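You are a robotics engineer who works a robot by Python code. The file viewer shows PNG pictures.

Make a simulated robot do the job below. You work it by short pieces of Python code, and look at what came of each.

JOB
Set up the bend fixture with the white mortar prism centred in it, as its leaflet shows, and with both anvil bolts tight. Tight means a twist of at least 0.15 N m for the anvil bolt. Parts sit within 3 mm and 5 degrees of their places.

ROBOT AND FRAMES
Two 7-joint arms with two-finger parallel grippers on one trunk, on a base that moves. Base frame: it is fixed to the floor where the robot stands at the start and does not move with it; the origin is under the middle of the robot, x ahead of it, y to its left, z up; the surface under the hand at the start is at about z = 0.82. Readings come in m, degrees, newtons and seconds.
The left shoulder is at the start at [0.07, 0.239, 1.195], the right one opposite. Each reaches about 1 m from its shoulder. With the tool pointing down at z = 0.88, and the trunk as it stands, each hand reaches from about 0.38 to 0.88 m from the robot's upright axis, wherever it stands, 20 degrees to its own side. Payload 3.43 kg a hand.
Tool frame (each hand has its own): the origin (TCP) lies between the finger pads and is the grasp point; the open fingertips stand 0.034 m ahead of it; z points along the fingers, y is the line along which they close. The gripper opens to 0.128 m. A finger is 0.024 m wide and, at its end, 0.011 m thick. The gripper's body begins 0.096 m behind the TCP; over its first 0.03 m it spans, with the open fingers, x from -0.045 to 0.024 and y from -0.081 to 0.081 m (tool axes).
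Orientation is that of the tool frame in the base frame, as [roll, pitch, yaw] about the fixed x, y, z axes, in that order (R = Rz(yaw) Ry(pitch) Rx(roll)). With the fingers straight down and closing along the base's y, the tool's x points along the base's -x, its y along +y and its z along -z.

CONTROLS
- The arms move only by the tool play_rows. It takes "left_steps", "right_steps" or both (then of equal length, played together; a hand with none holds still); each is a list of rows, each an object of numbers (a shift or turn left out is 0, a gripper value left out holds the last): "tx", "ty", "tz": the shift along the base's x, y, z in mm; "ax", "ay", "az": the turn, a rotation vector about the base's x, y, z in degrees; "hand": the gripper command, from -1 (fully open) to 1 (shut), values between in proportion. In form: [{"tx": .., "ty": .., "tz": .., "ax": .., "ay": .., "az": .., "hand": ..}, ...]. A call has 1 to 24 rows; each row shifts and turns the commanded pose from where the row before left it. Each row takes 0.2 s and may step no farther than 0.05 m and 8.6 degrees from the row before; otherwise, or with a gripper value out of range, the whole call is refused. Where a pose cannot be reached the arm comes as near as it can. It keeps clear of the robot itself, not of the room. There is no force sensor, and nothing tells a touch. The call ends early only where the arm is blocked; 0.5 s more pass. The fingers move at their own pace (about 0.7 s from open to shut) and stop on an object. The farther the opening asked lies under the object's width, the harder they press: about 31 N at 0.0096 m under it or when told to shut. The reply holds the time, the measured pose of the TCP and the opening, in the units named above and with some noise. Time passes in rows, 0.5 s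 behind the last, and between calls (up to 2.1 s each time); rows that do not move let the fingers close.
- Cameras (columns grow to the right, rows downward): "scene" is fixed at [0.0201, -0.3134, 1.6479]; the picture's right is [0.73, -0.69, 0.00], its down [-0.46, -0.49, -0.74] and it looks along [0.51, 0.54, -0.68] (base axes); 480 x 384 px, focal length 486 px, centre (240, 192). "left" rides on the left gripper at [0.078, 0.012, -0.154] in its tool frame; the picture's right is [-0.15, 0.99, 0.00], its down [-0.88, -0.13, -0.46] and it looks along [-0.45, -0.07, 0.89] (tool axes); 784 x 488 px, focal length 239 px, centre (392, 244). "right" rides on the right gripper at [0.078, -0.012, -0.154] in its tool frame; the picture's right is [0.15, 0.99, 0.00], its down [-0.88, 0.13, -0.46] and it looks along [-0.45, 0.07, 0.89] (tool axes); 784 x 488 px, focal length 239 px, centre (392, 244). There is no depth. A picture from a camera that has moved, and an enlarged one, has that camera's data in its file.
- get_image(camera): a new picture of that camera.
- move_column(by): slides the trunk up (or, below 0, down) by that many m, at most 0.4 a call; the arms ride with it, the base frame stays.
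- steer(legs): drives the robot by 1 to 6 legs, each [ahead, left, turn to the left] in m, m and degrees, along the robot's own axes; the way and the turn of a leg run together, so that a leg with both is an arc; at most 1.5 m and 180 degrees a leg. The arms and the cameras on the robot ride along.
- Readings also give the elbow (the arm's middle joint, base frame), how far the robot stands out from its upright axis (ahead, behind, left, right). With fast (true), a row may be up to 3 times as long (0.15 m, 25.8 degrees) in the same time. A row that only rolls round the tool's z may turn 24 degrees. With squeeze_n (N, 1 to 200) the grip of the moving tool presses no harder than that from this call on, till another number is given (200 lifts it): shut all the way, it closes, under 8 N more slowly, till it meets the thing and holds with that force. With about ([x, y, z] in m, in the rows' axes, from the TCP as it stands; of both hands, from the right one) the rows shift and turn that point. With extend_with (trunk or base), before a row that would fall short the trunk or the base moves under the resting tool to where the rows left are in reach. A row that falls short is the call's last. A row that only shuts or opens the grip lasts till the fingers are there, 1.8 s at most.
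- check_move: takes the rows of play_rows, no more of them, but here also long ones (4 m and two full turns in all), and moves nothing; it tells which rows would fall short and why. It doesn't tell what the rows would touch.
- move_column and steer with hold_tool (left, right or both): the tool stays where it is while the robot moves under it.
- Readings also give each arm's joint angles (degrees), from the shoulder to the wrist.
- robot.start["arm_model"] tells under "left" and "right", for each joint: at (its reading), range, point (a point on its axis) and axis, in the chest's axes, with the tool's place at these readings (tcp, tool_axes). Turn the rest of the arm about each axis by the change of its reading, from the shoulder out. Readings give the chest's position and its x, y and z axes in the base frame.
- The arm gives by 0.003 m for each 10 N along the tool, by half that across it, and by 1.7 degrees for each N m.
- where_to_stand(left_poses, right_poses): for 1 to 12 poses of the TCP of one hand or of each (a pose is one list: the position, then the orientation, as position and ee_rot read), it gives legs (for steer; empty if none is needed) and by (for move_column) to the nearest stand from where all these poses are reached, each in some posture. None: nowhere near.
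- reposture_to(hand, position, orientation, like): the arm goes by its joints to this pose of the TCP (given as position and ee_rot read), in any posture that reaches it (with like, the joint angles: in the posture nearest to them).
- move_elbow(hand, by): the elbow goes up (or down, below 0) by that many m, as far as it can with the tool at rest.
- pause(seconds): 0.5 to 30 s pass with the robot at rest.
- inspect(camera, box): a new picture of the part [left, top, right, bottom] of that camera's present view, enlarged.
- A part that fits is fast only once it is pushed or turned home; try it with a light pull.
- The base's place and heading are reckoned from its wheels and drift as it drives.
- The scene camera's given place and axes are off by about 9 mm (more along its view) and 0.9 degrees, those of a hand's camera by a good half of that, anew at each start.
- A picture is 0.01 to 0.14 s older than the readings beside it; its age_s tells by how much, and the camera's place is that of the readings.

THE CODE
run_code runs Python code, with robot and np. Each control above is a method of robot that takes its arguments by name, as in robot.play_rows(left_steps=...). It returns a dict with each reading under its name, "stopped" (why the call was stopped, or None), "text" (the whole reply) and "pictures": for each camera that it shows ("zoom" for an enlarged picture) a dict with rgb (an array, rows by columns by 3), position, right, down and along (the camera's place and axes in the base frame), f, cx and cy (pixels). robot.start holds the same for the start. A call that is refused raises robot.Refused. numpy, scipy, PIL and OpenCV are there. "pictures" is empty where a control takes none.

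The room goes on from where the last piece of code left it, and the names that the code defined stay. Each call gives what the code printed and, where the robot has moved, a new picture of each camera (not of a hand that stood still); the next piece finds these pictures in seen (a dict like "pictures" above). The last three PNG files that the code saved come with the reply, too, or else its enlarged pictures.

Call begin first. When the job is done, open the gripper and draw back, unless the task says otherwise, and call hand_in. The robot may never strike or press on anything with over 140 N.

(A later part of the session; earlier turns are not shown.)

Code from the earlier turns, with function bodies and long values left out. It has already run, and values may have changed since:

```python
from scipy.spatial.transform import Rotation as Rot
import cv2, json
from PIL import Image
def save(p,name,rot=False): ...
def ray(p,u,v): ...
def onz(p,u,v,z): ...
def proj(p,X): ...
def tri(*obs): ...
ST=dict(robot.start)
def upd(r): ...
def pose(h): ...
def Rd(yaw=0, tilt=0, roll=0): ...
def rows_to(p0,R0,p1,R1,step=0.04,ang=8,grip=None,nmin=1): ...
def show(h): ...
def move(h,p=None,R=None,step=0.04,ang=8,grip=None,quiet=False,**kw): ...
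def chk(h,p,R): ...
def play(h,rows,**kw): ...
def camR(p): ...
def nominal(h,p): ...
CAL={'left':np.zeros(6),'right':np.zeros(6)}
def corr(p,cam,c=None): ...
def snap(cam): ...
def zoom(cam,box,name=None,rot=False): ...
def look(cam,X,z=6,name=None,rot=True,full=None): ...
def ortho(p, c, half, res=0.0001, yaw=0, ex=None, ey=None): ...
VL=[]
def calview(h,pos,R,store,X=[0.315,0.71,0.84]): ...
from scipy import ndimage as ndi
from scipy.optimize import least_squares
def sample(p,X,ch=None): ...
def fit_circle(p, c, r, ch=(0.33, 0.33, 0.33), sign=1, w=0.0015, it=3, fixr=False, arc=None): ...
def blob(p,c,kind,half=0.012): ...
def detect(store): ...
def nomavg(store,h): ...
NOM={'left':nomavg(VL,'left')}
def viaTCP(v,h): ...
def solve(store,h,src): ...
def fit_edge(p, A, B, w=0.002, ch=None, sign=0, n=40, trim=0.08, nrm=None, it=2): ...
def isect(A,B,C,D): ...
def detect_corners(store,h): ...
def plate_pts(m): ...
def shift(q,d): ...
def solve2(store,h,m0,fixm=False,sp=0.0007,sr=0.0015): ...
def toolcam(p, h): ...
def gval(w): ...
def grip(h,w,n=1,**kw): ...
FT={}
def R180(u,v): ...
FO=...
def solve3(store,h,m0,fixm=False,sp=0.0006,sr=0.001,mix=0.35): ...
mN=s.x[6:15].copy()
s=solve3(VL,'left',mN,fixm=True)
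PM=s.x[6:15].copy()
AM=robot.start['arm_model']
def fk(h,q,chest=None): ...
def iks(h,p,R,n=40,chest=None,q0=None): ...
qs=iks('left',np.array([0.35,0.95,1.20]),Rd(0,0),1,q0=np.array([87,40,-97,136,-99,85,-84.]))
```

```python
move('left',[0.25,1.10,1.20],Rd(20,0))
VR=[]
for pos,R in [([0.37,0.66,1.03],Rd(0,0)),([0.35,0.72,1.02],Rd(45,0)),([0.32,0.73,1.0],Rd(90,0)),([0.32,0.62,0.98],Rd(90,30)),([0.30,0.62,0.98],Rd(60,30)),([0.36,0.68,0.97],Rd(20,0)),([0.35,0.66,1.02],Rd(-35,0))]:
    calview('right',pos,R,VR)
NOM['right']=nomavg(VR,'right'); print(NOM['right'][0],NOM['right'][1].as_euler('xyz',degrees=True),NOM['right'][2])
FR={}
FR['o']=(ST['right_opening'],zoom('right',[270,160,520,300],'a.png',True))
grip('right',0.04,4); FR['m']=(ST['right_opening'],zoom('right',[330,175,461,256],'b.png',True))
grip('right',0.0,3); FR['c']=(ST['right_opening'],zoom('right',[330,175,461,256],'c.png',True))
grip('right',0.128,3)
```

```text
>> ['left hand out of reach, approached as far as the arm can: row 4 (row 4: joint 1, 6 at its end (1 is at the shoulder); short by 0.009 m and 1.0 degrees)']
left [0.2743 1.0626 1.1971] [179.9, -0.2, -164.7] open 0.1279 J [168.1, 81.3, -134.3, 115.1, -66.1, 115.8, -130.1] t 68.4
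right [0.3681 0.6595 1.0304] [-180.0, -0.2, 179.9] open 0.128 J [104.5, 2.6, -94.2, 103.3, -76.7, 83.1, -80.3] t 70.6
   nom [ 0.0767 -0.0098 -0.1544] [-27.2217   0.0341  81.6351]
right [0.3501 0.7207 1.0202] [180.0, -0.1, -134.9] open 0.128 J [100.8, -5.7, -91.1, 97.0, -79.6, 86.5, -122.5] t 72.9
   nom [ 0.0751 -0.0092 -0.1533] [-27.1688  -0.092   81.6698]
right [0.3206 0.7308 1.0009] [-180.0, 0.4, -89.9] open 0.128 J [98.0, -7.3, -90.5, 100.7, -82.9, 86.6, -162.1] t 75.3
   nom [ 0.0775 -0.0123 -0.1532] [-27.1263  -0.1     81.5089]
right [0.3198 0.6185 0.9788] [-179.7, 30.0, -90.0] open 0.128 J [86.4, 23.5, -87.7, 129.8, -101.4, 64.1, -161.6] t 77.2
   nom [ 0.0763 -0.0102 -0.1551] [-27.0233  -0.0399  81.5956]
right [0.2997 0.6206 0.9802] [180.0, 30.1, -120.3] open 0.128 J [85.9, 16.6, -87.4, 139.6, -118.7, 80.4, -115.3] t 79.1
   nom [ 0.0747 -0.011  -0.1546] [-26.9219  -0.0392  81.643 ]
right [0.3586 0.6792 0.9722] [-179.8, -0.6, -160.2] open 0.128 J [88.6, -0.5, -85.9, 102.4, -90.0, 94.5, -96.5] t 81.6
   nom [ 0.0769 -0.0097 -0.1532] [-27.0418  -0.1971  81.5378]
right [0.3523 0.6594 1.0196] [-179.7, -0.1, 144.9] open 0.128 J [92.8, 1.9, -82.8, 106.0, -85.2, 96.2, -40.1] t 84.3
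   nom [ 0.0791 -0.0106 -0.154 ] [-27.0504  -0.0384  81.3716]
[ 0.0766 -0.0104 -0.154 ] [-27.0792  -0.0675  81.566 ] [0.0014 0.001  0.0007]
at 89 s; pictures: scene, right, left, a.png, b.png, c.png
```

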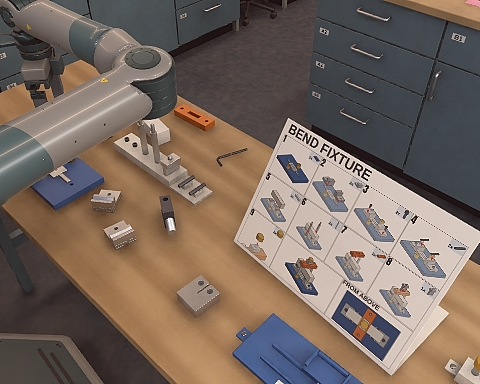

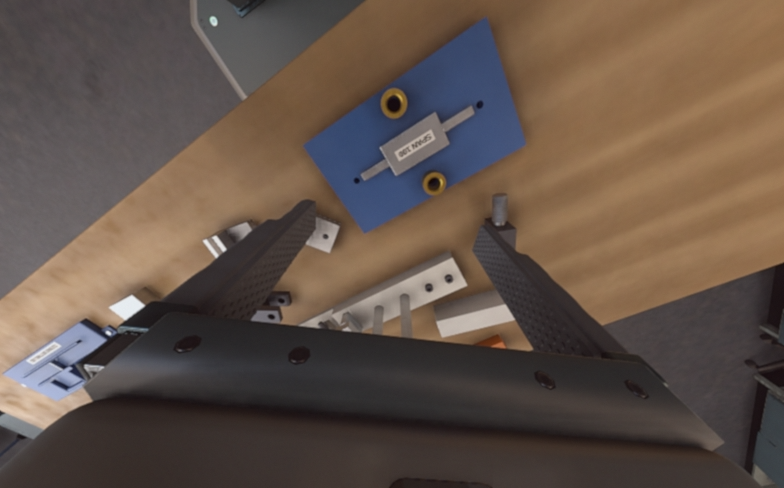

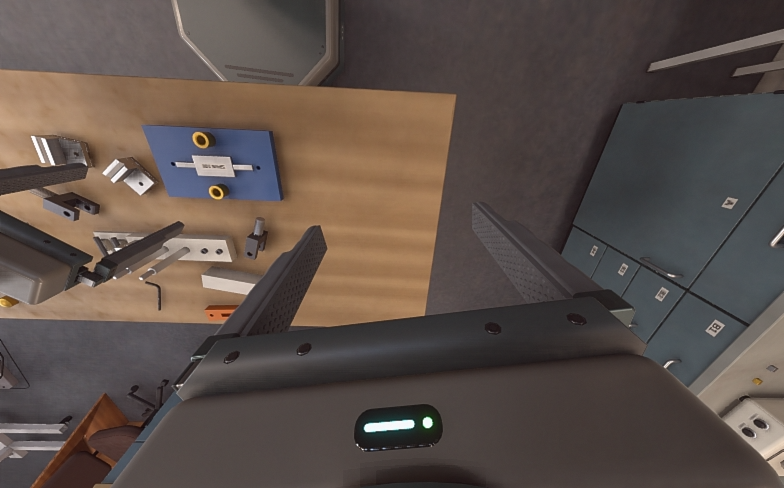

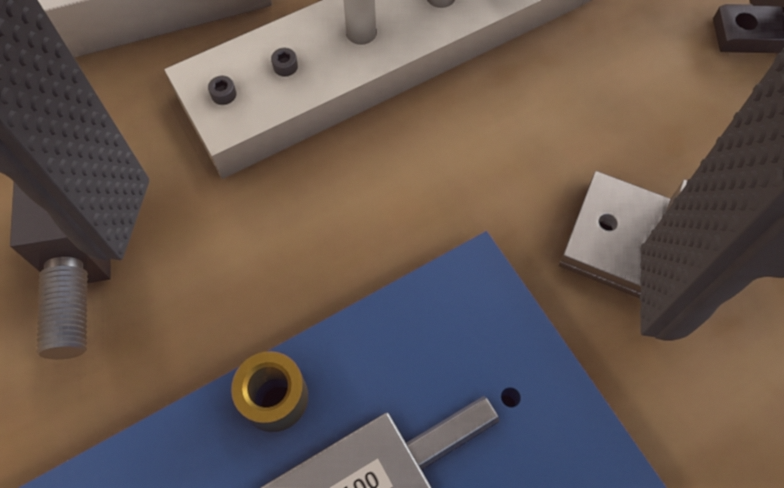

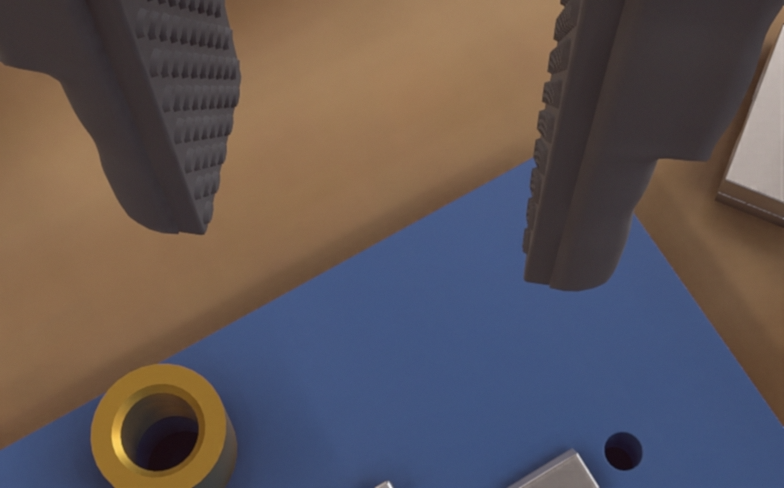

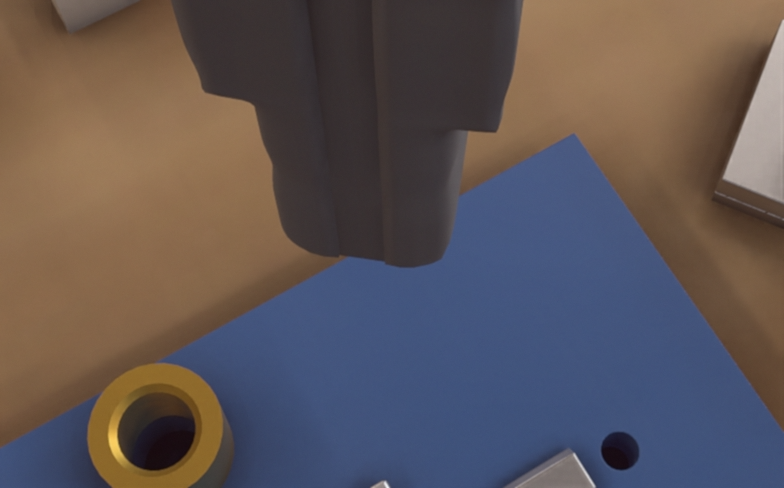

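```python
FO['right']=[(FR['o'],1,1,R180(121,259.5)),(FR['o'],-1,1,R180(149,179)),(FR['o'],1,-1,R180(642,332.5)),(FR['o'],-1,-1,R180(641.5,248)),(FR['m'],1,1,R180(205.5,234.5)),(FR['m'],1,-1,R180(524.5,281)),(FR['c'],1,0,R180(363,258.5))]
P=plate_pts(PM); F0={k:P[k] for k in('hL','hR','bN','bF')}; F=dict(P)
detect(VR); detect_corners(VR,'right')
mR=PM.copy()
s=solve3(VR,'right',mR,fixm=True)
```

```text
0  hL [-2.  11.4] r4.27 e0.06 hR [-2.1  3.9] r4.21 e0.05 bN [-4.3  7.9] r14.64 e0.05 bF [0.2 7.9] r14.70 e0.07
1  hL [-4.8  7.6] r4.22 e0.05 hR [-5.1  0.6] r4.25 e0.03 bN [-7.1  4.3] r14.61 e0.05 bF [-2.9  4.1] r14.62 e0.07
2  hL [-4.5  3. ] r4.26 e0.06 hR [-0.1 -7.4] r4.07 e0.18 bN [-6.9 -0.9] r14.71 e0.05 bF [-2.1 -0.9] r14.72 e0.04
3  hL [-5.9  5.6] r4.13 e0.13 hR [-5.6 -3.3] r4.34 e0.03 bN [-8.6  2.3] r14.88 e0.09 bF [-3.2  2.2] r14.84 e0.10
4  hL [-4.5  9.1] r4.22 e0.15 hR [-4.6  0.5] r4.32 e0.04 bN [-6.7  5.7] r14.81 e0.07 bF [-1.6  5.7] r14.91 e0.08
5  hL [-4.   9.9] r4.34 e0.05 hR [-3.9  1.6] r4.29 e0.03 bN [-6.6  6. ] r14.75 e0.04 bF [-1.4  6.1] r14.78 e0.05
6  hL [ 1.  10.8] r4.29 e0.04 hR [1.2 3.2] r4.22 e0.05 bN [-1.2  7.1] r14.71 e0.03 bF [3.4 7.3] r14.69 e0.05
0  cNR [-2.3 -1.8] e0.71 cFR [ 2.5 -0.9] e0.71 cFL [2.6 0.6] e0.38 cNL [-2.5 -1. ] e0.38
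1  cNR [-2.7 -0.8] e0.35 cFR [ 2.4 -0.2] e0.35 cFL [2.4 2.6] e0.27 cNL [-2.3 -0.2] e0.27
2  cNR [-2.4 -2.1] e0.03 cFR [ 2.7 -1.8] e0.03 cFL [ 2.8 -1.3] e0.29 cNL [-2.6  1. ] e0.29
3  cNR [-2.  -2.1] e0.04 cFR [ 2.5 -1.8] e0.04 cFL [ 2.8 -2.7] e0.47 cNL [-2.7  1. ] e0.47
4  cNR [ 2.2 -0.4] e0.36 cFR [2.3 2.1] e0.24 cFL [ 2.6 -1.8] e0.33 cNL [-0.8 -0.8] e0.36
5  cNR [ 0.3 -1.2] e0.30 cFR [2.5 1.5] e0.29 cFL [2.5 1.3] e0.37 cNL [ 1.9 -0.2] e0.37
6  cNR [0.1 1.3] e0.38 cFR [2.4 1.5] e0.27 cFL [2.5 2. ] e0.23 cNL [ 0.4 -0.6] e0.38
cal [-5.6838 -2.6229 12.7293] [ 0.1625  0.1055 -0.1118] sd [0.2451 0.3173 0.5274] [0.0692 0.074  0.069 ]
m [0.3175 0.7022 0.8402 0.0701 0.086  0.05   0.022  0.12   0.07  ] sd [0.2811 0.2925 0.5685 1.5188 0.0098 0.0095 0.01   0.01   0.01  ]
finger [-0.4163  0.7894 -0.1397] [-0.7 -0.6 -0.1 -1.2  0.4 -2.9 -0.9  1.2  0.5 -0.2  0.4  0.6 -0.5  1.4] cost 88.307091043835
0 [ 0.12 -0.04 -0.4 ] [ 0.01 -0.    0.02]
1 [-0.13 -0.35  0.42] [0.   0.   0.05]
2 [-0.34 -0.41  0.05] [-0.03  0.01  0.01]
3 [ 0.12  0.22 -0.  ] [-0.01 -0.01 -0.02]
4 [-0.26 -0.18  0.19] [ 0.   -0.01  0.01]
5 [0.32 0.79 0.15] [ 0.05 -0.01 -0.01]
6 [ 0.16 -0.03 -0.4 ] [ 0.   -0.01 -0.05]
at 89 s; pictures: none, as the robot has not moved
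```

```python
CAL['right']=s.x[:6].copy()
for v in VR: v['z']=corr(v['z'],'right')
detect(VR); detect_corners(VR,'right')
s=solve3(VR,'right',mR,fixm=True); CAL['right']=s.x[:6].copy()
PM[:3]=[0.3173,0.7022,0.8397]; PM[3]=0.0704
move('right',[0.35,0.45,1.10],Rd(0,0)); move('right',[0.30,0.15,1.15],Rd(0,0))
move('left',[0.36,0.80,1.10],Rd(0,0)); move('left',[0.37,0.49,0.97],Rd(0,0)); upd(robot.pause(seconds=0.5))
A1=[look('left',[0.32,0.41,0.84],5,'a.png'),look('left',[0.36,0.52,0.84],5,'b.png')]
```

```text
0  hL [0.3 1. ] r4.12 e0.06 hR [0.2 0.1] r4.06 e0.05 bN [0.  0.7] r14.08 e0.05 bF [0.4 0.6] r14.12 e0.07
1  hL [0.7 1.2] r4.06 e0.05 hR [0.4 1.1] r4.09 e0.03 bN [0.5 1.3] r14.03 e0.05 bF [0.5 1.1] r14.02 e0.05
2  hL [1.3 0.7] r4.08 e0.05 hR [ 2.4 -5.8] r4.35 e0.25 bN [1.1 0.5] r14.07 e0.05 bF [1.5 0.5] r14.08 e0.03
3  hL [-0.2  1.7] r3.94 e0.13 hR [-0.1  0.6] r4.17 e0.03 bN [-0.6  1.5] r14.20 e0.08 bF [0.1 1.4] r14.17 e0.07
4  hL [1.2 2.2] r4.03 e0.12 hR [1.3 1.3] r4.15 e0.05 bN [1.1 2. ] r14.14 e0.05 bF [1.6 1.8] r14.23 e0.08
5  hL [-0.3 -0.5] r4.15 e0.05 hR [-0.3 -0.8] r4.11 e0.03 bN [-0.4 -0.5] r14.06 e0.02 bF [-0.2 -0.6] r14.06 e0.05
6  hL [-0.6  1.1] r4.13 e0.04 hR [-0.5  0.2] r4.05 e0.05 bN [-0.7  0.6] r14.12 e0.03 bF [-0.4  0.8] r14.09 e0.05
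0  cNR [-0.4 -0.4] e0.09 cFR [ 0.2 -0.8] e0.11 cFL [0.5 0.6] e0.11 cNL [-0.1  0.6] e0.06
1  cNR [-0.2 -0.1] e0.07 cFR [-0.2 -0.1] e0.07 cFL [0.3 0.1] e0.06 cNL [0.1 0.4] e0.06
2  cNR [-0.2 -2. ] e0.08 cFR [ 0.2 -1.9] e0.08 cFL [0.3 0.2] e0.12 cNL [-0.2  0.3] e0.12
3  cNR [-0.2 -2.1] e0.05 cFR [ 0.6 -1.9] e0.06 cFL [0.3 0.2] e0.19 cNL [-0.6  0.9] e0.19
4  cNR [-0.2 -0.7] e0.07 cFR [ 0.1 -0.9] e0.09 cFL [0.1 0.1] e0.12 cNL [-0.3  0.6] e0.12
5  cNR [-0.1 -0.2] e0.04 cFR [ 0.  -0.2] e0.07 cFL [0.1 0.2] e0.07 cNL [-0.1  0.3] e0.04
6  cNR [-0.2 -0.5] e0.09 cFR [ 0.4 -0.6] e0.09 cFL [0.3 0.7] e0.07 cNL [-0.5  0.5] e0.04
cal [-5.4982 -2.8205 12.676 ] [ 0.103   0.053  -0.1345] sd [0.2    0.2636 0.5187] [0.0441 0.0612 0.0646]
m [0.3176 0.7022 0.8403 0.0699 0.086  0.05   0.022  0.12   0.07  ] sd [0.272  0.287  0.5611 1.4199 0.0097 0.0094 0.0099 0.0098 0.0097]
finger [-0.4062  0.7934 -0.1346] [-0.6 -0.6 -0.2 -1.1  0.5 -3.  -0.8  1.1  0.5 -0.1  0.3  0.5 -0.6  1.4] cost 57.954502876631125
0 [ 0.17 -0.05 -0.16] [0.02 0.02 0.04]
1 [-0.21 -0.36  0.58] [-0.01  0.    0.05]
2 [-0.34 -0.6  -0.41] [0.01 0.01 0.02]
3 [ 0.14  0.45 -0.5 ] [ 0.01 -0.01 -0.02]
4 [-0.37 -0.27  0.41] [-0.01 -0.02 -0.  ]
5 [0.37 0.79 0.37] [ 0.05  0.   -0.02]
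6 [ 0.25  0.04 -0.28] [ 0.02 -0.   -0.06]
right [0.3474 0.4507 1.0971] [179.9, 0.1, -179.7] open 0.1273 J [100.6, 30.8, -77.8, 124.9, -72.5, 98.8, -83.4] t 91.4
right [0.3005 0.1469 1.151 ] [179.8, 0.0, -179.7] open 0.1273 J [105.9, 74.4, -72.6, 126.9, -65.5, 112.6, -121.8] t 94.2
left [0.3608 0.8023 1.1032] [179.8, 0.1, 179.9] open 0.1279 J [133.1, 50.1, -118.7, 126.2, -65.2, 80.2, -113.4] t 97.3
left [0.3707 0.4901 0.9663] [179.9, -0.1, 179.9] open 0.1279 J [114.5, 4.5, -115.6, 110.9, -73.0, 60.8, -84.0] t 99.7
at 100 s; pictures: scene, right, left, a.png, b.png
```

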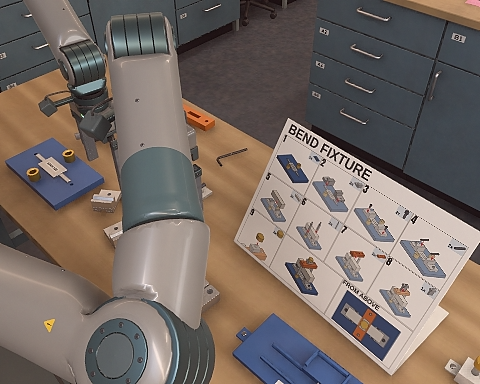

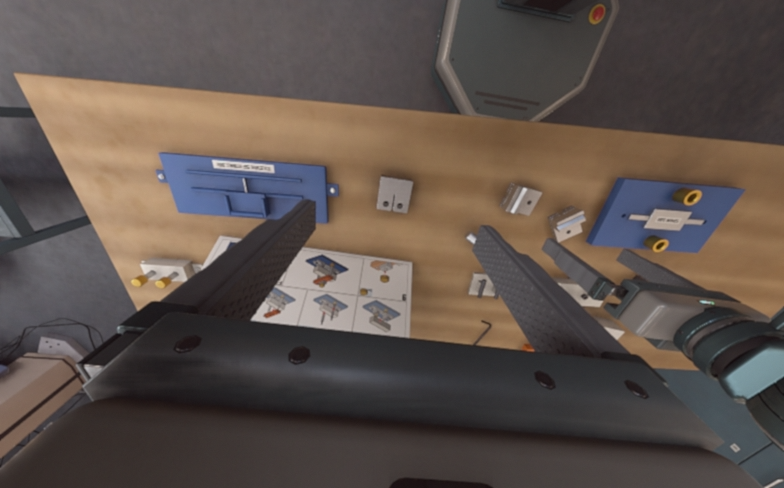

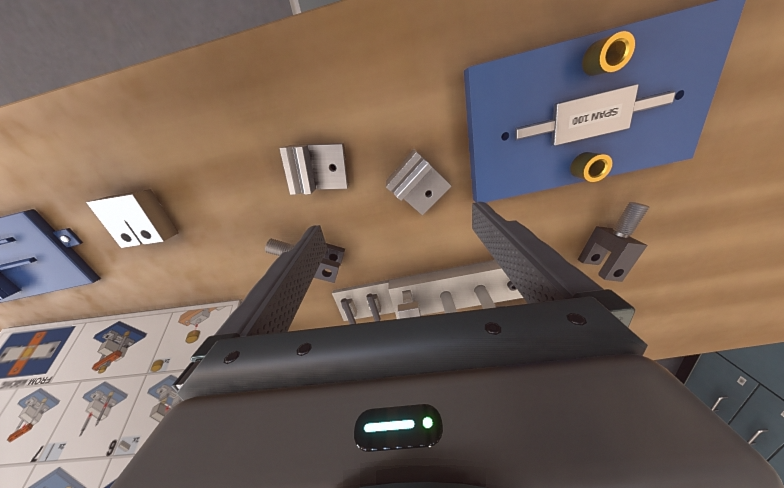

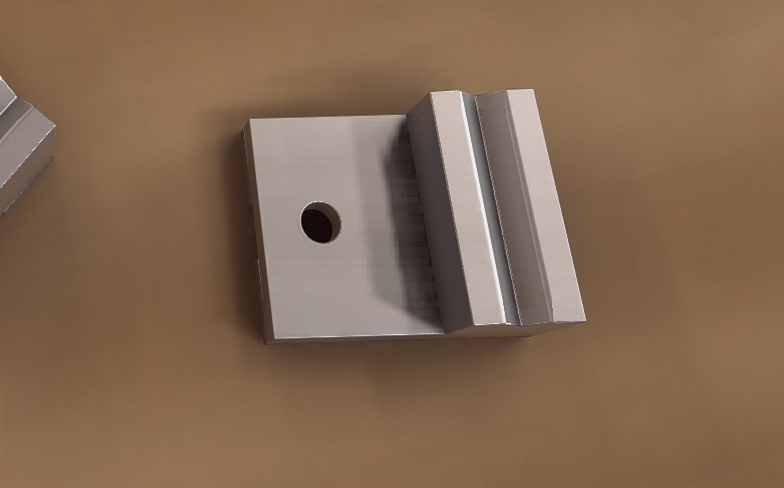

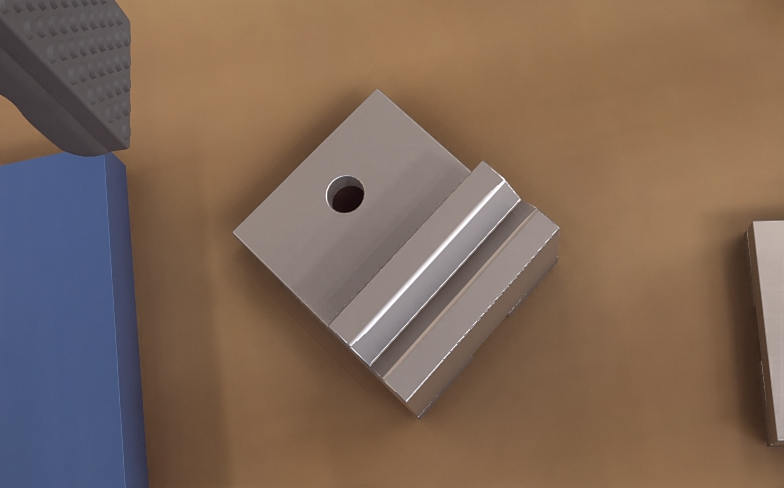

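```python
move('left',[0.34,0.42,0.97],Rd(90,0)); upd(robot.pause(seconds=0.5))
A2=[look('left',[0.32,0.41,0.84],5,'a.png'),look('left',[0.36,0.52,0.84],5,'b.png')]
```

```text
left [0.3359 0.4191 0.9719] [-180.0, 0.6, -90.1] open 0.1279 J [125.4, -10.2, -122.6, 106.8, -58.2, 48.4, 3.4] t 103.6
at 104 s; pictures: scene, left, a.png, b.png
```

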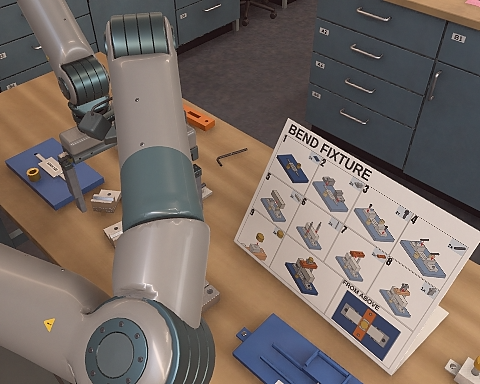

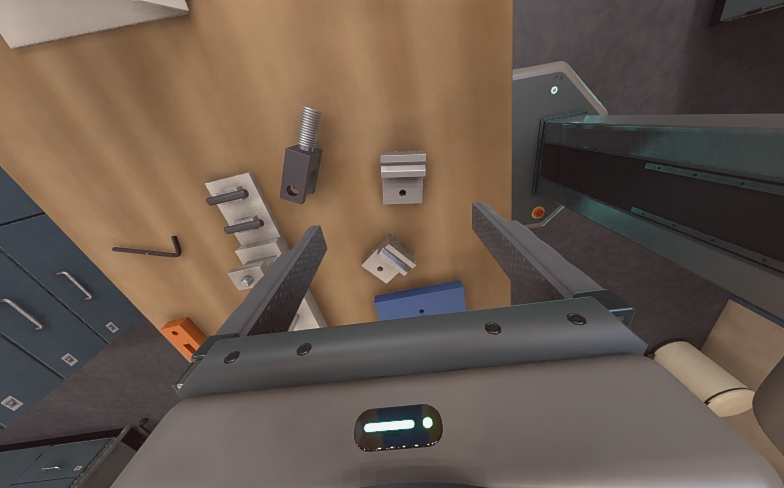

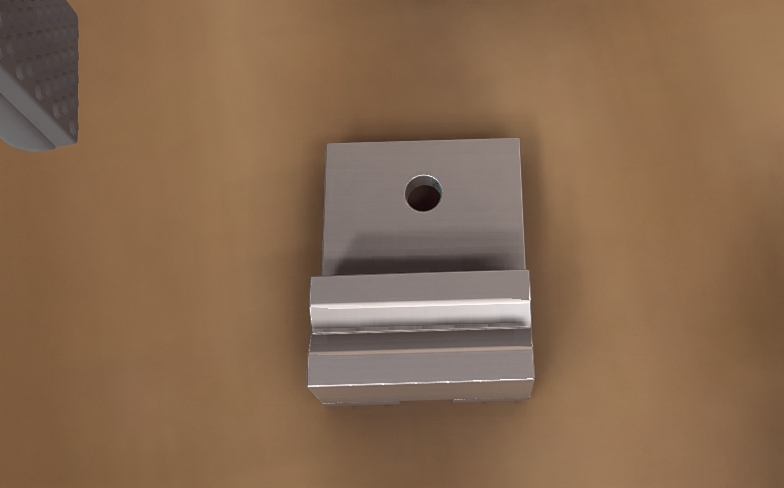

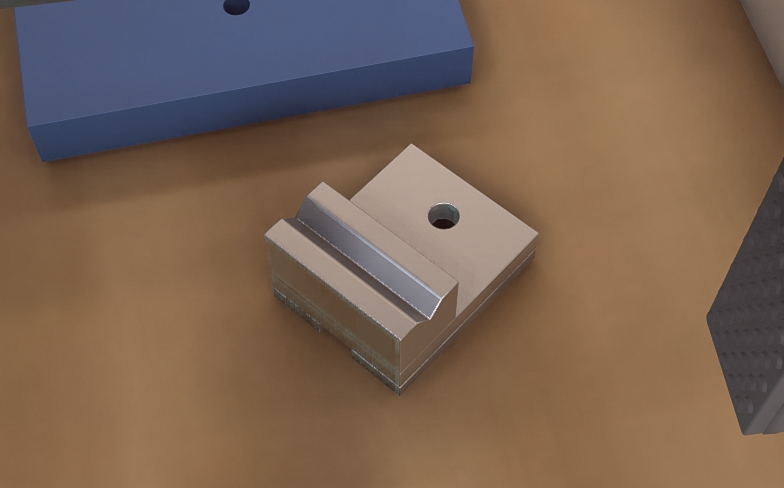

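```python
def T(*obs):
    # observations given in pictures as shown (turned by 180 degrees)
    return tri(*[(p,784-u,488-v) for p,u,v in obs])
def Z(p,u,v,z): return onz(p,784-u,488-v,z)
a1={n:T((A1[0],*x),(A2[0],*y)) for n,(x,y) in dict(hole=((321.5,222),(423.5,193)),footF=((249.5,119),(520,138.5)),footN=((274,338),(327,143.5)),ribFo=((431,92),(529,270.5)),ribNo=((474,325),(311,277.5)),ribFi=((533,89),(534.5,379)),ribNi=((586,321),(308,386.5))).items()}
a2={n:T((A1[1],*x),(A2[1],*y)) for n,(x,y) in dict(hole=((345,193.5),(443.5,216)),footF=((377.5,89),(538.5,233)),footN=((233,232),(411.5,143.5)),ribFo=((483,161),(458.5,283)),ribNo=((330,327),(323,181.5)),ribFi=((560,227.5),(400.5,340)),ribNi=((419,417),(265,236))).items()}
for a in(a1,a2):
    for n,(X,e) in a.items(): print(n,X,e)
    g=lambda n:a[n][0]
    d=(g('footF')+g('footN')-g('ribFi')-g('ribNi'))/2; w=(g('footF')-g('footN')+g('ribFi')-g('ribNi')+g('ribFo')-g('ribNo'))/3
    print('len',np.linalg.norm(d[:2]),'dir',np.degrees(np.arctan2(d[1],d[0])),'w',np.linalg.norm(w[:2]),np.degrees(np.arctan2(w[1],w[0]))+90,'hole from inner',(g('hole')-(g('ribFi')+g('ribNi'))/2)[:2]@d[:2]/np.linalg.norm(d[:2]),'rib',np.linalg.norm((g('ribFo')+g('ribNo')-g('ribFi')-g('ribNi'))/2))
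```

```text
hole [0.3285 0.4232 0.8334] [[1.2, 2.4], [2.1, -0.9]]
footF [0.3548 0.4338 0.8324] [[1.3, 2.8], [2.5, -1.2]]
footN [0.3057 0.44   0.8329] [[1.0, 2.0], [1.7, -0.7]]
ribFo [0.35   0.396  0.8527] [[1.4, 2.7], [2.6, -1.2]]
ribNo [0.3008 0.4021 0.8526] [[1.2, 2.2], [1.9, -0.8]]
ribFi [0.3472 0.3728 0.8524] [[1.5, 2.6], [2.6, -1.2]]
ribNi [0.2981 0.3788 0.8526] [[1.4, 2.3], [2.1, -0.9]]
len 0.06157977044721533 dir 82.84300424242006 w 0.04949249953888652 82.85478616162447 hole from inner 0.04771829926517616 rib 0.0234321219513145
hole [0.3764 0.5311 0.8332] [[0.8, 2.0], [1.5, -0.9]]
footF [0.4026 0.5208 0.8332] [[1.1, 2.9], [2.3, -1.4]]
footN [0.3712 0.5588 0.8333] [[1.0, 2.7], [1.9, -1.1]]
ribFo [0.3735 0.4966 0.8526] [[1.0, 2.6], [2.1, -1.1]]
ribNo [0.3416 0.5343 0.8536] [[1.3, 3.6], [2.6, -1.3]]
ribFi [0.3553 0.4815 0.8534] [[1.1, 2.7], [2.2, -1.1]]
ribNi [0.3221 0.5175 0.8549] [[4.1, 11.8], [8.5, -3.5]]
len 0.06282590358075606 dir 39.88778106853911 w 0.04920060078473565 40.78335568766631 hole from inner 0.049211559964574186 rib 0.0247373633700471
at 104 s; pictures: none, as the robot has not moved
```

```python
def seg(A,B,n=14,trim=0.1):
    A=np.array(A,float);B=np.array(B,float); t=np.linspace(trim,1-trim,n)[:,None]
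    return np.hstack([A+(B-A)*t,np.tile((B-A)/np.linalg.norm(B-A),(n,1))])
def circ(c,r,n=30,arc=(0,360)):
    t=np.radians(np.linspace(*arc,n,endpoint=False)); z=0*t
    return np.hstack([np.array(c)+r*np.stack([np.cos(t),np.sin(t),z],1),np.stack([-np.sin(t),np.cos(t),z],1)])
def rect(x0,x1,y0,y1,z,n=14): 
    return np.vstack([seg((x0,y0,z),(x1,y0,z),n),seg((x1,y0,z),(x1,y1,z),n),seg((x1,y1,z),(x0,y1,z),n),seg((x0,y1,z),(x0,y0,z),n)])
def xf(E,t,R): return np.hstack([R.apply(E[:,:3])+t,R.apply(E[:,3:])])
def Rz(a): return Rot.from_euler('z',a,degrees=True)
def efit(pics,model,x0,sig,ws=(10,5,2.5,1.5),camfn=None,thr=2.0,name=None,verbose=True,spx=0.5,prior=None):
    x0=np.array(x0,float); sig=np.array(sig,float); u=np.zeros(len(x0)); up=np.zeros(len(x0)) if prior is None else (np.array(prior)-x0)/sig
    cf=camfn or (lambda p,x,i:p)
    ims=[cv2.GaussianBlur(np.asarray(p['rgb']).astype('float32'),(0,0),0.7) for p in pics]
    def mod(x):
        E=model(x); return E if isinstance(E,list) else [E]*len(pics)
    for w in ws:
        x=x0+u*sig; Es=mod(x); M=[]
        for i,(p,im,E) in enumerate(zip(pics,ims,Es)):
            q=cf(p,x,i); a=proj(q,E[:,:3]); b=proj(q,E[:,:3]+1e-4*E[:,3:]); t=b-a; t/=np.linalg.norm(t,axis=1)[:,None]+1e-12; n=np.stack([-t[:,1],t[:,0]],1)
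            oo=np.arange(-w-2,w+2.01,0.25); v=0
            for dt in(-1.5,0,1.5):
                S_=(a[:,None]+t[:,None]*dt+n[:,None]*oo[None,:,None]-0.5).astype('float32'); v=v+cv2.remap(im,S_[...,0],S_[...,1],cv2.INTER_LINEAR,borderMode=cv2.BORDER_REPLICATE)/3
            g=np.linalg.norm(ndi.gaussian_filter1d(v,2,axis=1,order=1,mode='nearest'),axis=2)*4
            pk=np.zeros_like(g,bool); pk[:,1:-1]=(g[:,1:-1]>=g[:,2:])&(g[:,1:-1]>g[:,:-2])
            sc=np.sqrt(g)*pk*np.exp(-0.7*(oo/w)**2)*(np.abs(oo)<=w+0.5); k=sc.argmax(1); gg=g[np.arange(len(k)),k]
            H,W=im.shape[:2]; ok=(gg>thr)&(sc.max(1)>0)&(a[:,0]>3)&(a[:,0]<W-3)&(a[:,1]>3)&(a[:,1]<H-3)
            M.append((ok,a+n*oo[k][:,None],n))
        fs=max(spx,w/5)
        def res(u):
            x=x0+u*sig; Es=mod(x); out=[]
            for i,(p,(ok,m,n),E) in enumerate(zip(pics,M,Es)):
                e=np.sum((proj(cf(p,x,i),E[ok,:3])-m[ok])*n[ok],1)/fs; out.append(np.sign(e)*np.sqrt(np.log1p(e*e))*0.7)
            return np.concatenate(out+[u-up])
        s=least_squares(res,u); u=s.x
    x=x0+u*sig; sd=np.sqrt(np.diag(np.linalg.inv(s.jac.T@s.jac)))*sig; r=np.abs(s.fun[:-len(u)])
    if verbose: print('  efit n',len(r),'good',int((r<0.7).sum()),'of',sum(len(E) for E in Es))
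    if name:
        Es=mod(x); outs=[overlay(cf(p,x,i),Es[i][:,:3]) for i,p in enumerate(pics)]
        Image.fromarray(np.vstack(outs)).save(name)
    return x,sd
def overlay(p,X,col=(255,0,0),im=None):
    a=np.ascontiguousarray(np.asarray(p['rgb']).astype('uint8')[::-1,::-1]) if im is None else im; H,W=a.shape[:2]
    for u,v in proj(p,np.atleast_2d(X)):
        if -5<u<W+5 and -5<v<H+5: cv2.circle(a,(int(round((W-u-0.5)*8)),int(round((H-v-0.5)*8))),8,col,-1,cv2.LINE_AA,3)
    return a
PC=PM[:3].copy(); PYAW=np.degrees(PM[3]); PR=Rz(PYAW)
def W(x,y,z=0): return PC+PR.apply([x/1000,y/1000,z/1000])
def toF(X): return PR.inv().apply(np.array(X)-PC)*1000
E_holes=np.vstack([circ((0,0.086,0),0.00415),circ((0,-0.086,0),0.00415)])
E_bush=np.vstack([circ((0.05,0,0.022),0.014,40),circ((-0.05,0,0.022),0.014,40)])
E_rim=rect(-0.07,0.07,-0.12,0.12,0,20)
EP={'E':np.vstack([E_holes,E_bush,E_rim])}
def locate(pics,E=None,name=None,ws=(10,5,2.5,1.5),verbose=True,world=None):
    E=xf(EP['E'] if E is None else E,PC,PR) if world is None else world
    x,sd=efit(pics,lambda x:E,np.zeros(6),[0.001]*3+[0.0012]*3,camfn=lambda p,x,i:shift(p,x),name=name,ws=ws,verbose=verbose)
    if verbose: print('  cam shift',np.round(x[:3]*1000,2),np.round(np.degrees(x[3:]),2),'sd',np.round(sd[:3]*1000,2))
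    return x
VS=[]
for v in VL:
    p=corr(v['z'],'left'); VS.append(shift(p,locate([p])))
def mblock(x): 
    return xf(np.vstack([rect(-x[0],x[0],-x[1],x[1],x[2]),seg((x[3],0.04,x[4]),(x[3],x[5],x[4])),seg((-x[3],0.04,x[4]),(-x[3],x[5],x[4])),seg((x[3],-0.04,x[4]),(x[3],-x[5],x[4])),seg((-x[3],-0.04,x[4]),(-x[3],-x[5],x[4])),seg((-x[3],x[5],x[4]),(x[3],x[5],x[4]),6),seg((-x[3],-x[5],x[4]),(x[3],-x[5],x[4]),6)]),PC,PR)
x,sd=efit(VS,mblock,[0.02,0.038,0.006,0.0045,0.004,0.077],[0.003]*6,ws=(6,4,2.5,1.5)); print(x*1000,sd*1000)
Image.fromarray(np.vstack([overlay(VS[i],mblock(x)[:,:3]) for i in(5,7)])).save('a.png')
```

```text
efit n 219 good 219 of 220
  cam shift [0.44 0.49 0.6 ] [ 0.04 -0.   -0.03] sd [0.31 0.26 0.13]
  efit n 212 good 211 of 220
  cam shift [-1.5   0.25 -0.08] [ 0.04  0.03 -0.02] sd [0.32 0.26 0.11]
  efit n 191 good 190 of 220
  cam shift [-0.65 -1.59 -0.63] [ 0.02  0.03 -0.04] sd [0.32 0.28 0.15]
  efit n 208 good 206 of 220
  cam shift [-0.91  0.51  0.59] [ 0.    0.03 -0.03] sd [0.32 0.27 0.14]
  efit n 200 good 198 of 220
  cam shift [ 1.78 -0.56  0.74] [-0.01 -0.03 -0.04] sd [0.33 0.27 0.16]
  efit n 214 good 214 of 220
  cam shift [-0.24 -0.29  1.41] [-0.02 -0.   -0.01] sd [0.25 0.19 0.09]
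  efit n 217 good 209 of 220
  cam shift [ 0.79 -0.12  0.12] [-0.02 -0.01  0.07] sd [0.34 0.3  0.16]
  efit n 220 good 219 of 220
  cam shift [ 1.03  0.54 -0.07] [-0.06 -0.05  0.03] sd [0.3  0.22 0.2 ]
  efit n 220 good 218 of 220
  cam shift [-0.14 -0.02  1.11] [-0.   -0.   -0.01] sd [0.31 0.26 0.12]
  efit n 220 good 220 of 220
  cam shift [ 0.45 -0.11  0.33] [-0.01 -0.01 -0.02] sd [0.42 0.38 0.17]
  efit n 1240 good 1200 of 1240
[19.7353 37.5382  6.7884  4.4604  4.9949 76.0798] [0.0226 0.0264 0.1132 0.0153 0.1133 0.041 ]
at 104 s; pictures: a.png
```

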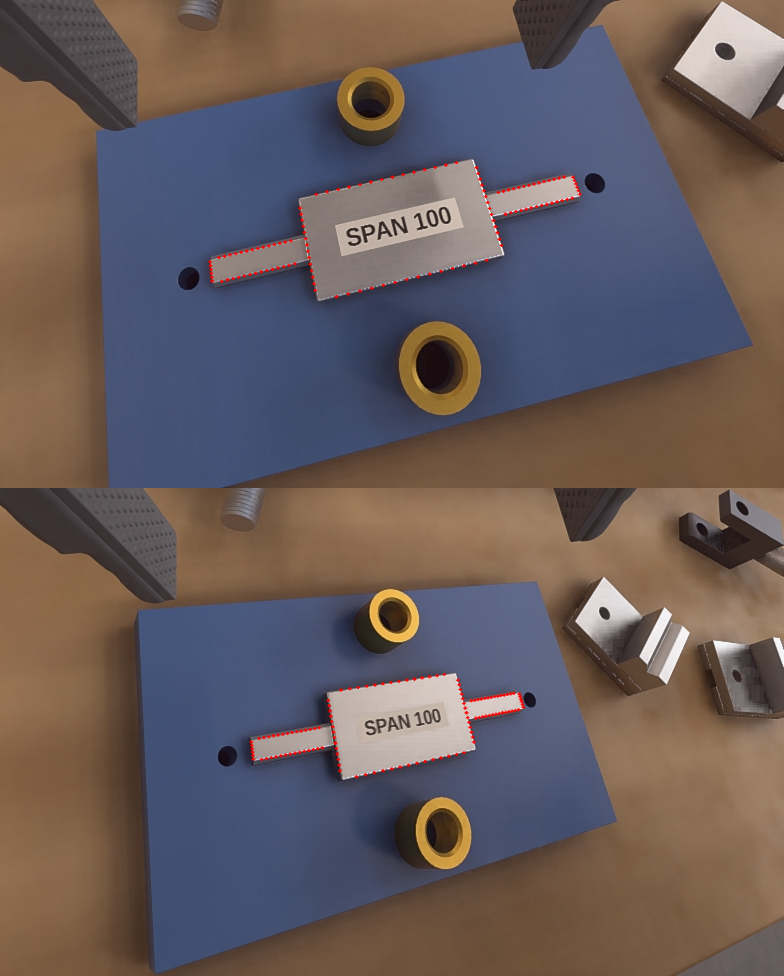

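```python
E_block=np.vstack([rect(-0.01975,0.01975,-0.03755,0.03755,0.0068)])
EP['E']=np.vstack([E_holes,E_bush,E_rim,E_block])
def tool_from(p,h=None):
    h=h or p['cam']; c=CAL[h]; Rct=NOM[h][1]*Rot.from_rotvec(c[3:6]); tct=NOM[h][0]+NOM[h][1].apply(c[:3])
    R=Rot.from_matrix(camR(p))*Rct.inv(); return np.array(p['position'])-R.apply(tct),R
def yawof(R):
    v=-R.as_matrix()[:,0]; return np.degrees(np.arctan2(v[1],v[0]))
def leanof(R):
    return np.round(np.degrees(np.arcsin(R.as_matrix()[:2,2])),2)
def rel(h,d=(0,0,0),rv=(0,0,0),step=0.04,ang=8,quiet=False,**kw):
    d=np.array(d,float); rv=np.array(rv,float)
    n=int(max(1,np.ceil(np.linalg.norm(d)/step-1e-6),np.ceil(np.linalg.norm(rv)/ang-1e-6)))
    row=dict(zip(('tx','ty','tz','ax','ay','az'),[float(a) for a in np.r_[d*1000,rv]/n]))
    r=play(h,[dict(row) for _ in range(n)],**kw)
    if not quiet: show(h)
    return r
def rest(t=0.5): upd(robot.pause(seconds=t))
def servo(h,cur,p,R,**kw):
    return rel(h,np.array(p)-cur[0],(R*cur[1].inv()).as_rotvec(degrees=True),**kw)
def est(h):
    a=tool_from(snap(h)); b=pose(h); return 0.65*a[0]+0.35*b[0],a[1]
def goto(h,p,R,step=0.04,**kw):
    move(h,p,R,step=step,quiet=True,**kw); rest(); c=est(h)
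    if np.linalg.norm(c[0]-p)>0.0012 or (R*c[1].inv()).magnitude()>0.004: servo(h,c,p,R,quiet=True); rest()
    show(h)
# anvil frame: origin on the underside at the hole's axis, x toward the outer end
E_anv=np.vstack([circ((0,0,0.012),0.0045),seg((0.014,-0.025,0.012),(0.014,0.025,0.012)),seg((0.014,0.025,0.012),(-0.018,0.025,0.012)),seg((0.014,-0.025,0.012),(-0.018,-0.025,0.012)),
  seg((-0.024,-0.025,0.032),(-0.024,0.025,0.032)),seg((-0.048,-0.025,0.032),(-0.048,0.025,0.032))]+[seg((a,s*0.025,0.032),(b,s*0.025,0.032),4) for s in(1,-1) for a,b in((-0.024,-0.029),(-0.043,-0.048))])
def fitpart(pics,E,t,yaw,sig=(0.003,0.003,0.002,3,0.1,0.1),name=None,ws=(16,8,4,2),R0=None,**kw):
    R0=Rz(yaw) if R0 is None else R0
    Rf=lambda x:Rot.from_rotvec([x[4],x[5],x[3]],degrees=True)*R0
    x,sd=efit(pics,lambda x:xf(E,x[:3],Rf(x)),np.r_[t,0,0,0],sig,ws=ws,name=name,**kw)
    R=Rf(x); print('  part',x[:3],'ypr',np.round(R.as_euler('ZYX',degrees=True),2),'sd',np.round(sd[:3]*1000,2),np.round(sd[3:],2)); return x[:3],R
grip('left',0.072)
a1h=np.array([0.3285,0.4232,0.8205]); g=a1h+Rz(82.85).apply([-0.028,0,0])
goto('left',g+[0,0,0.034+0.045],Rd(82.85))
p=look('left',a1h+Rz(82.85).apply([-0.017,0,0.02]),4)
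t,R=fitpart([p],E_anv,a1h,82.85,name='a.png'); c=tool_from(p); print(c[0],yawof(c[1]),leanof(c[1]))
```

```text
left [0.3246 0.3957 0.8996] [179.9, 0.0, -97.3] open 0.0715 J [112.3, -12.2, -120.3, 104.4, -73.3, 52.2, 7.3] t 107.7
  efit n 116 good 112 of 116
  part [0.3285 0.4231 0.8184] ypr [82.93 -0.15 -0.03] sd [0.05 0.11 0.21] [0.08 0.07 0.09]
[0.3257 0.395  0.8986] 82.83100643979672 [-0.26  0.02]
at 108 s; pictures: scene, left, a.png
```

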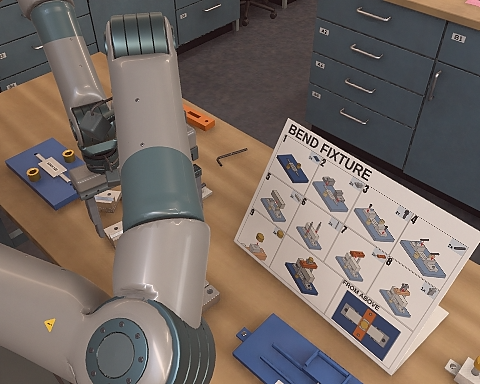

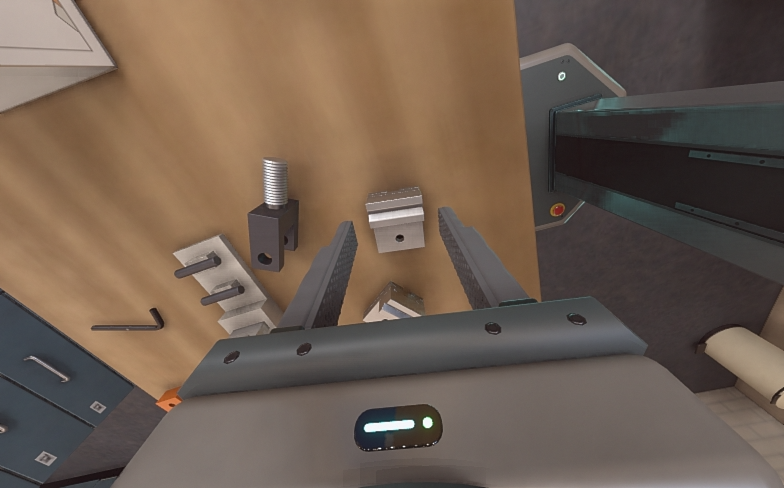

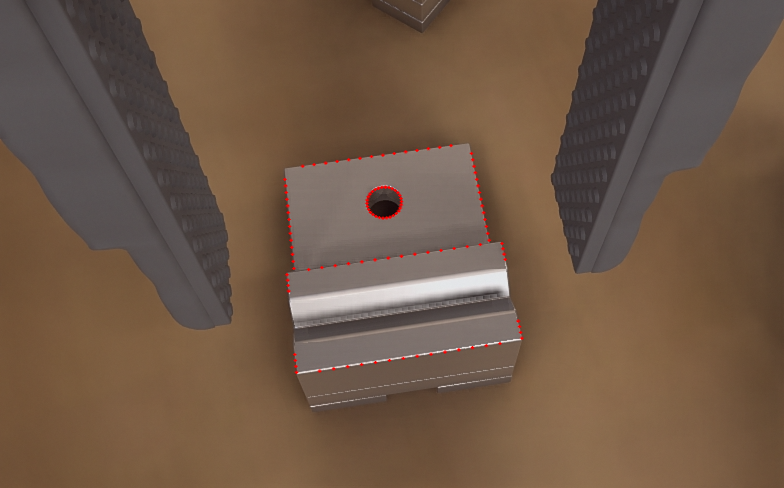

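```python
g=t+R.apply([-0.028,0,0]); g[2]=0.8595
servo('left',c,g,Rd(82.9),step=0.015); rest()
p=look('left',t+R.apply([-0.017,0,0.02]),4); t,R=fitpart([p],E_anv,t,82.9); c=tool_from(p); print(c[0],yawof(c[1]),leanof(c[1]), 'in tool',c[1].inv().apply(t-c[0])*1000)
```

```text
left [0.3244 0.3958 0.8615] [-179.7, 0.2, -97.2] open 0.0715 J [105.9, -12.0, -120.4, 103.7, -81.2, 54.4, 11.2] t 108.7
  efit n 114 good 100 of 116
  part [0.3279 0.4241 0.8196] ypr [82.86 -0.16 -0.  ] sd [0.04 0.1  0.15] [0.07 0.06 0.08]
[0.3245 0.3966 0.8608] 82.73576805327336 [0.29 0.16] in tool [-27.5799   0.3978  41.3056]
at 109 s; pictures: scene, left, 174_zoom.png
```

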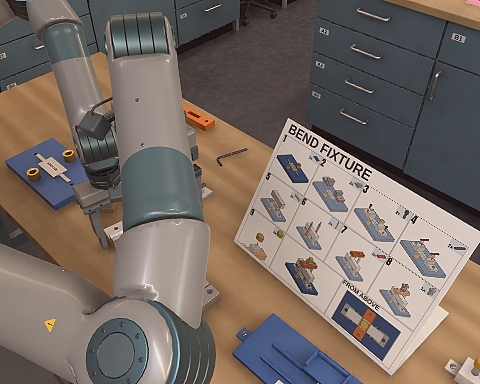

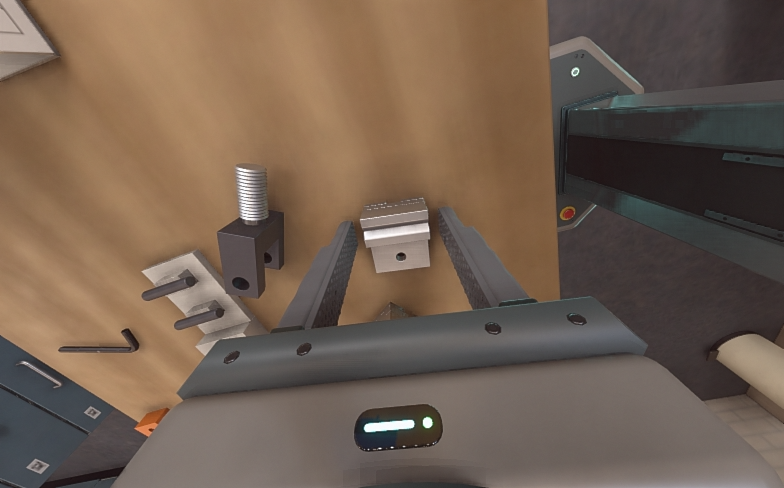

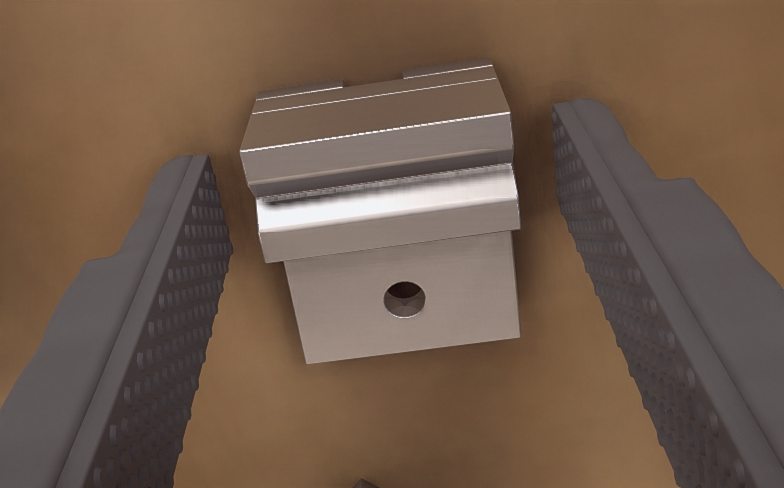

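```python
rel('left',[0,0,-0.002]); grip('left',0.056,2); print(grip('left',0.0,4))
rel('left',[0,0,0.07],step=0.02); rest()
def inhand(h,E,t,R,z=4,name='a.png',sig=(0.002,0.002,0.002,1.5,1.5,1.5),ws=(16,8,4,2),ctr=None):
    f=snap(h); c=tool_from(f); X=np.array(t)+R.apply(E[:,:3].mean(0) if ctr is None else ctr)
    p=look(h,c[0]+c[1].apply(X),z,full=f); q=toolcam(p,h)
    return fitpart([q],E,t,0,sig=sig,R0=R,name=name,ws=ws)
H1=inhand('left',E_anv,np.array([-0.0276,0,0.0393]),Rd(0).inv())
```

```text
left [0.326  0.3953 0.8579] [-179.6, 0.2, -97.2] open 0.0715 J [105.7, -12.1, -120.7, 103.5, -81.4, 54.3, 11.2] t 110.0
0.0497
left [0.3243 0.395  0.9265] [-179.3, 0.0, -97.3] open 0.0497 J [111.1, -9.3, -114.4, 105.5, -75.7, 58.8, 8.9] t 113.3
  efit n 115 good 92 of 116
  part [-0.0285 -0.      0.0395] ypr [179.99   0.27 179.81] sd [0.14 0.05 0.19] [0.07 0.15 0.09]
at 114 s; pictures: scene, left, a.png
```

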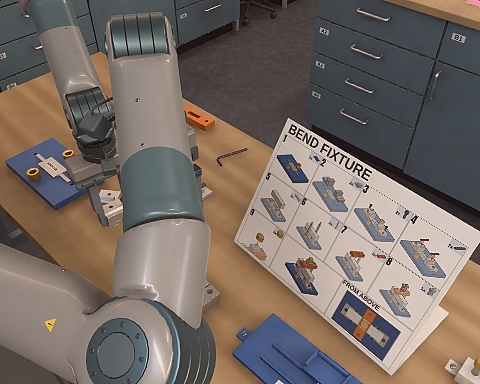

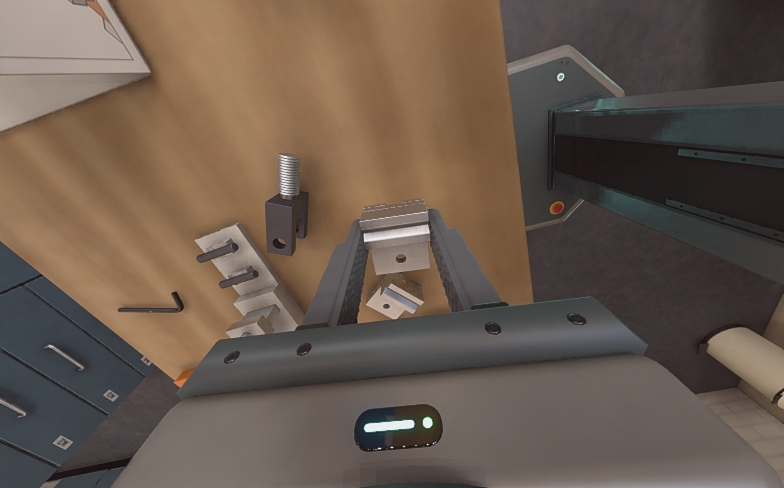

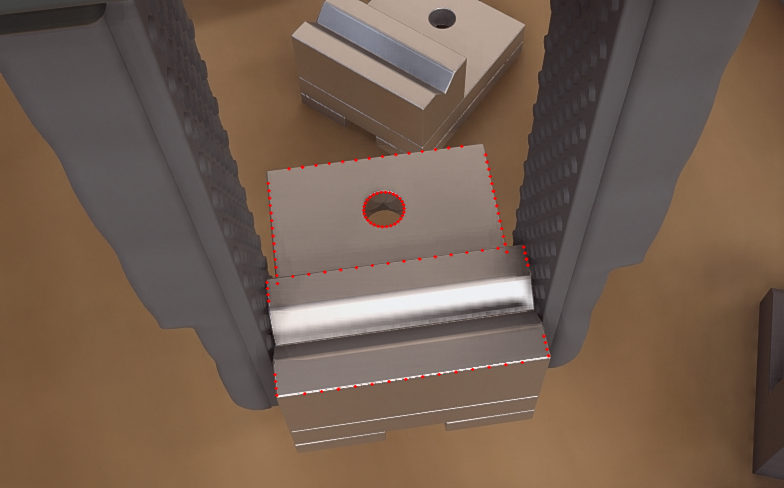

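```python
def tool_for(H,t,R):
    Rt=R*H[1].inv(); return np.array(t)-Rt.apply(H[0]),Rt
def part_at(H,c): return c[0]+c[1].apply(H[0]),c[1]*H[1]
def report(H,c,t,R):
    pt,pR=part_at(H,c); print('  off (fixture mm)',np.round(PR.inv().apply(pt-t)*1000,2),'rot',np.round(PR.inv().apply((pR*R.inv()).as_rotvec(degrees=True)),2))
def where(h,X=None,z=2.2,name=None,E=None,ws=(10,5,2.5,1.5)):
    f=snap(h); p=look(h,W(0,0,10) if X is None else X,z,full=f); x=locate([p],E=E,name=name,ws=ws); q=shift(p,x); return tool_from(q,h),q
tA,RA=W(0,86,0),Rz(PYAW+90)
tp,tR=tool_for(H1,tA+[0,0,0.02],RA)
move('left',[0.33,0.60,0.95],tR); move('left',tp+[0,0,0.04],tR); move('left',tp,tR,step=0.02); rest()
c,q=where('left',W(0,20,10),z=2.0,name='a.png'); report(H1,c,tA,RA)
```

```text
left [0.3304 0.6    0.9498] [179.2, -0.1, -85.8] open 0.0497 J [117.6, 16.8, -122.8, 128.1, -81.0, 55.4, 14.5] t 115.6
left [0.3132 0.7604 0.9409] [-179.9, -0.2, -86.3] open 0.0497 J [114.2, 45.2, -123.6, 139.1, -90.8, 66.7, 2.5] t 117.2
left [0.3149 0.7614 0.8985] [179.9, -0.2, -85.8] open 0.0497 J [108.5, 44.5, -125.3, 138.1, -97.8, 65.4, 5.1] t 118.4
  efit n 189 good 172 of 276
  cam shift [-0.31 -0.77  0.47] [-0.01 -0.01 -0.05] sd [0.22 0.2  0.12]
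  off (fixture mm) [ 1.46  1.09 19.86] rot [ 0.17 -0.08  0.13]
at 119 s; pictures: scene, left, a.png
```

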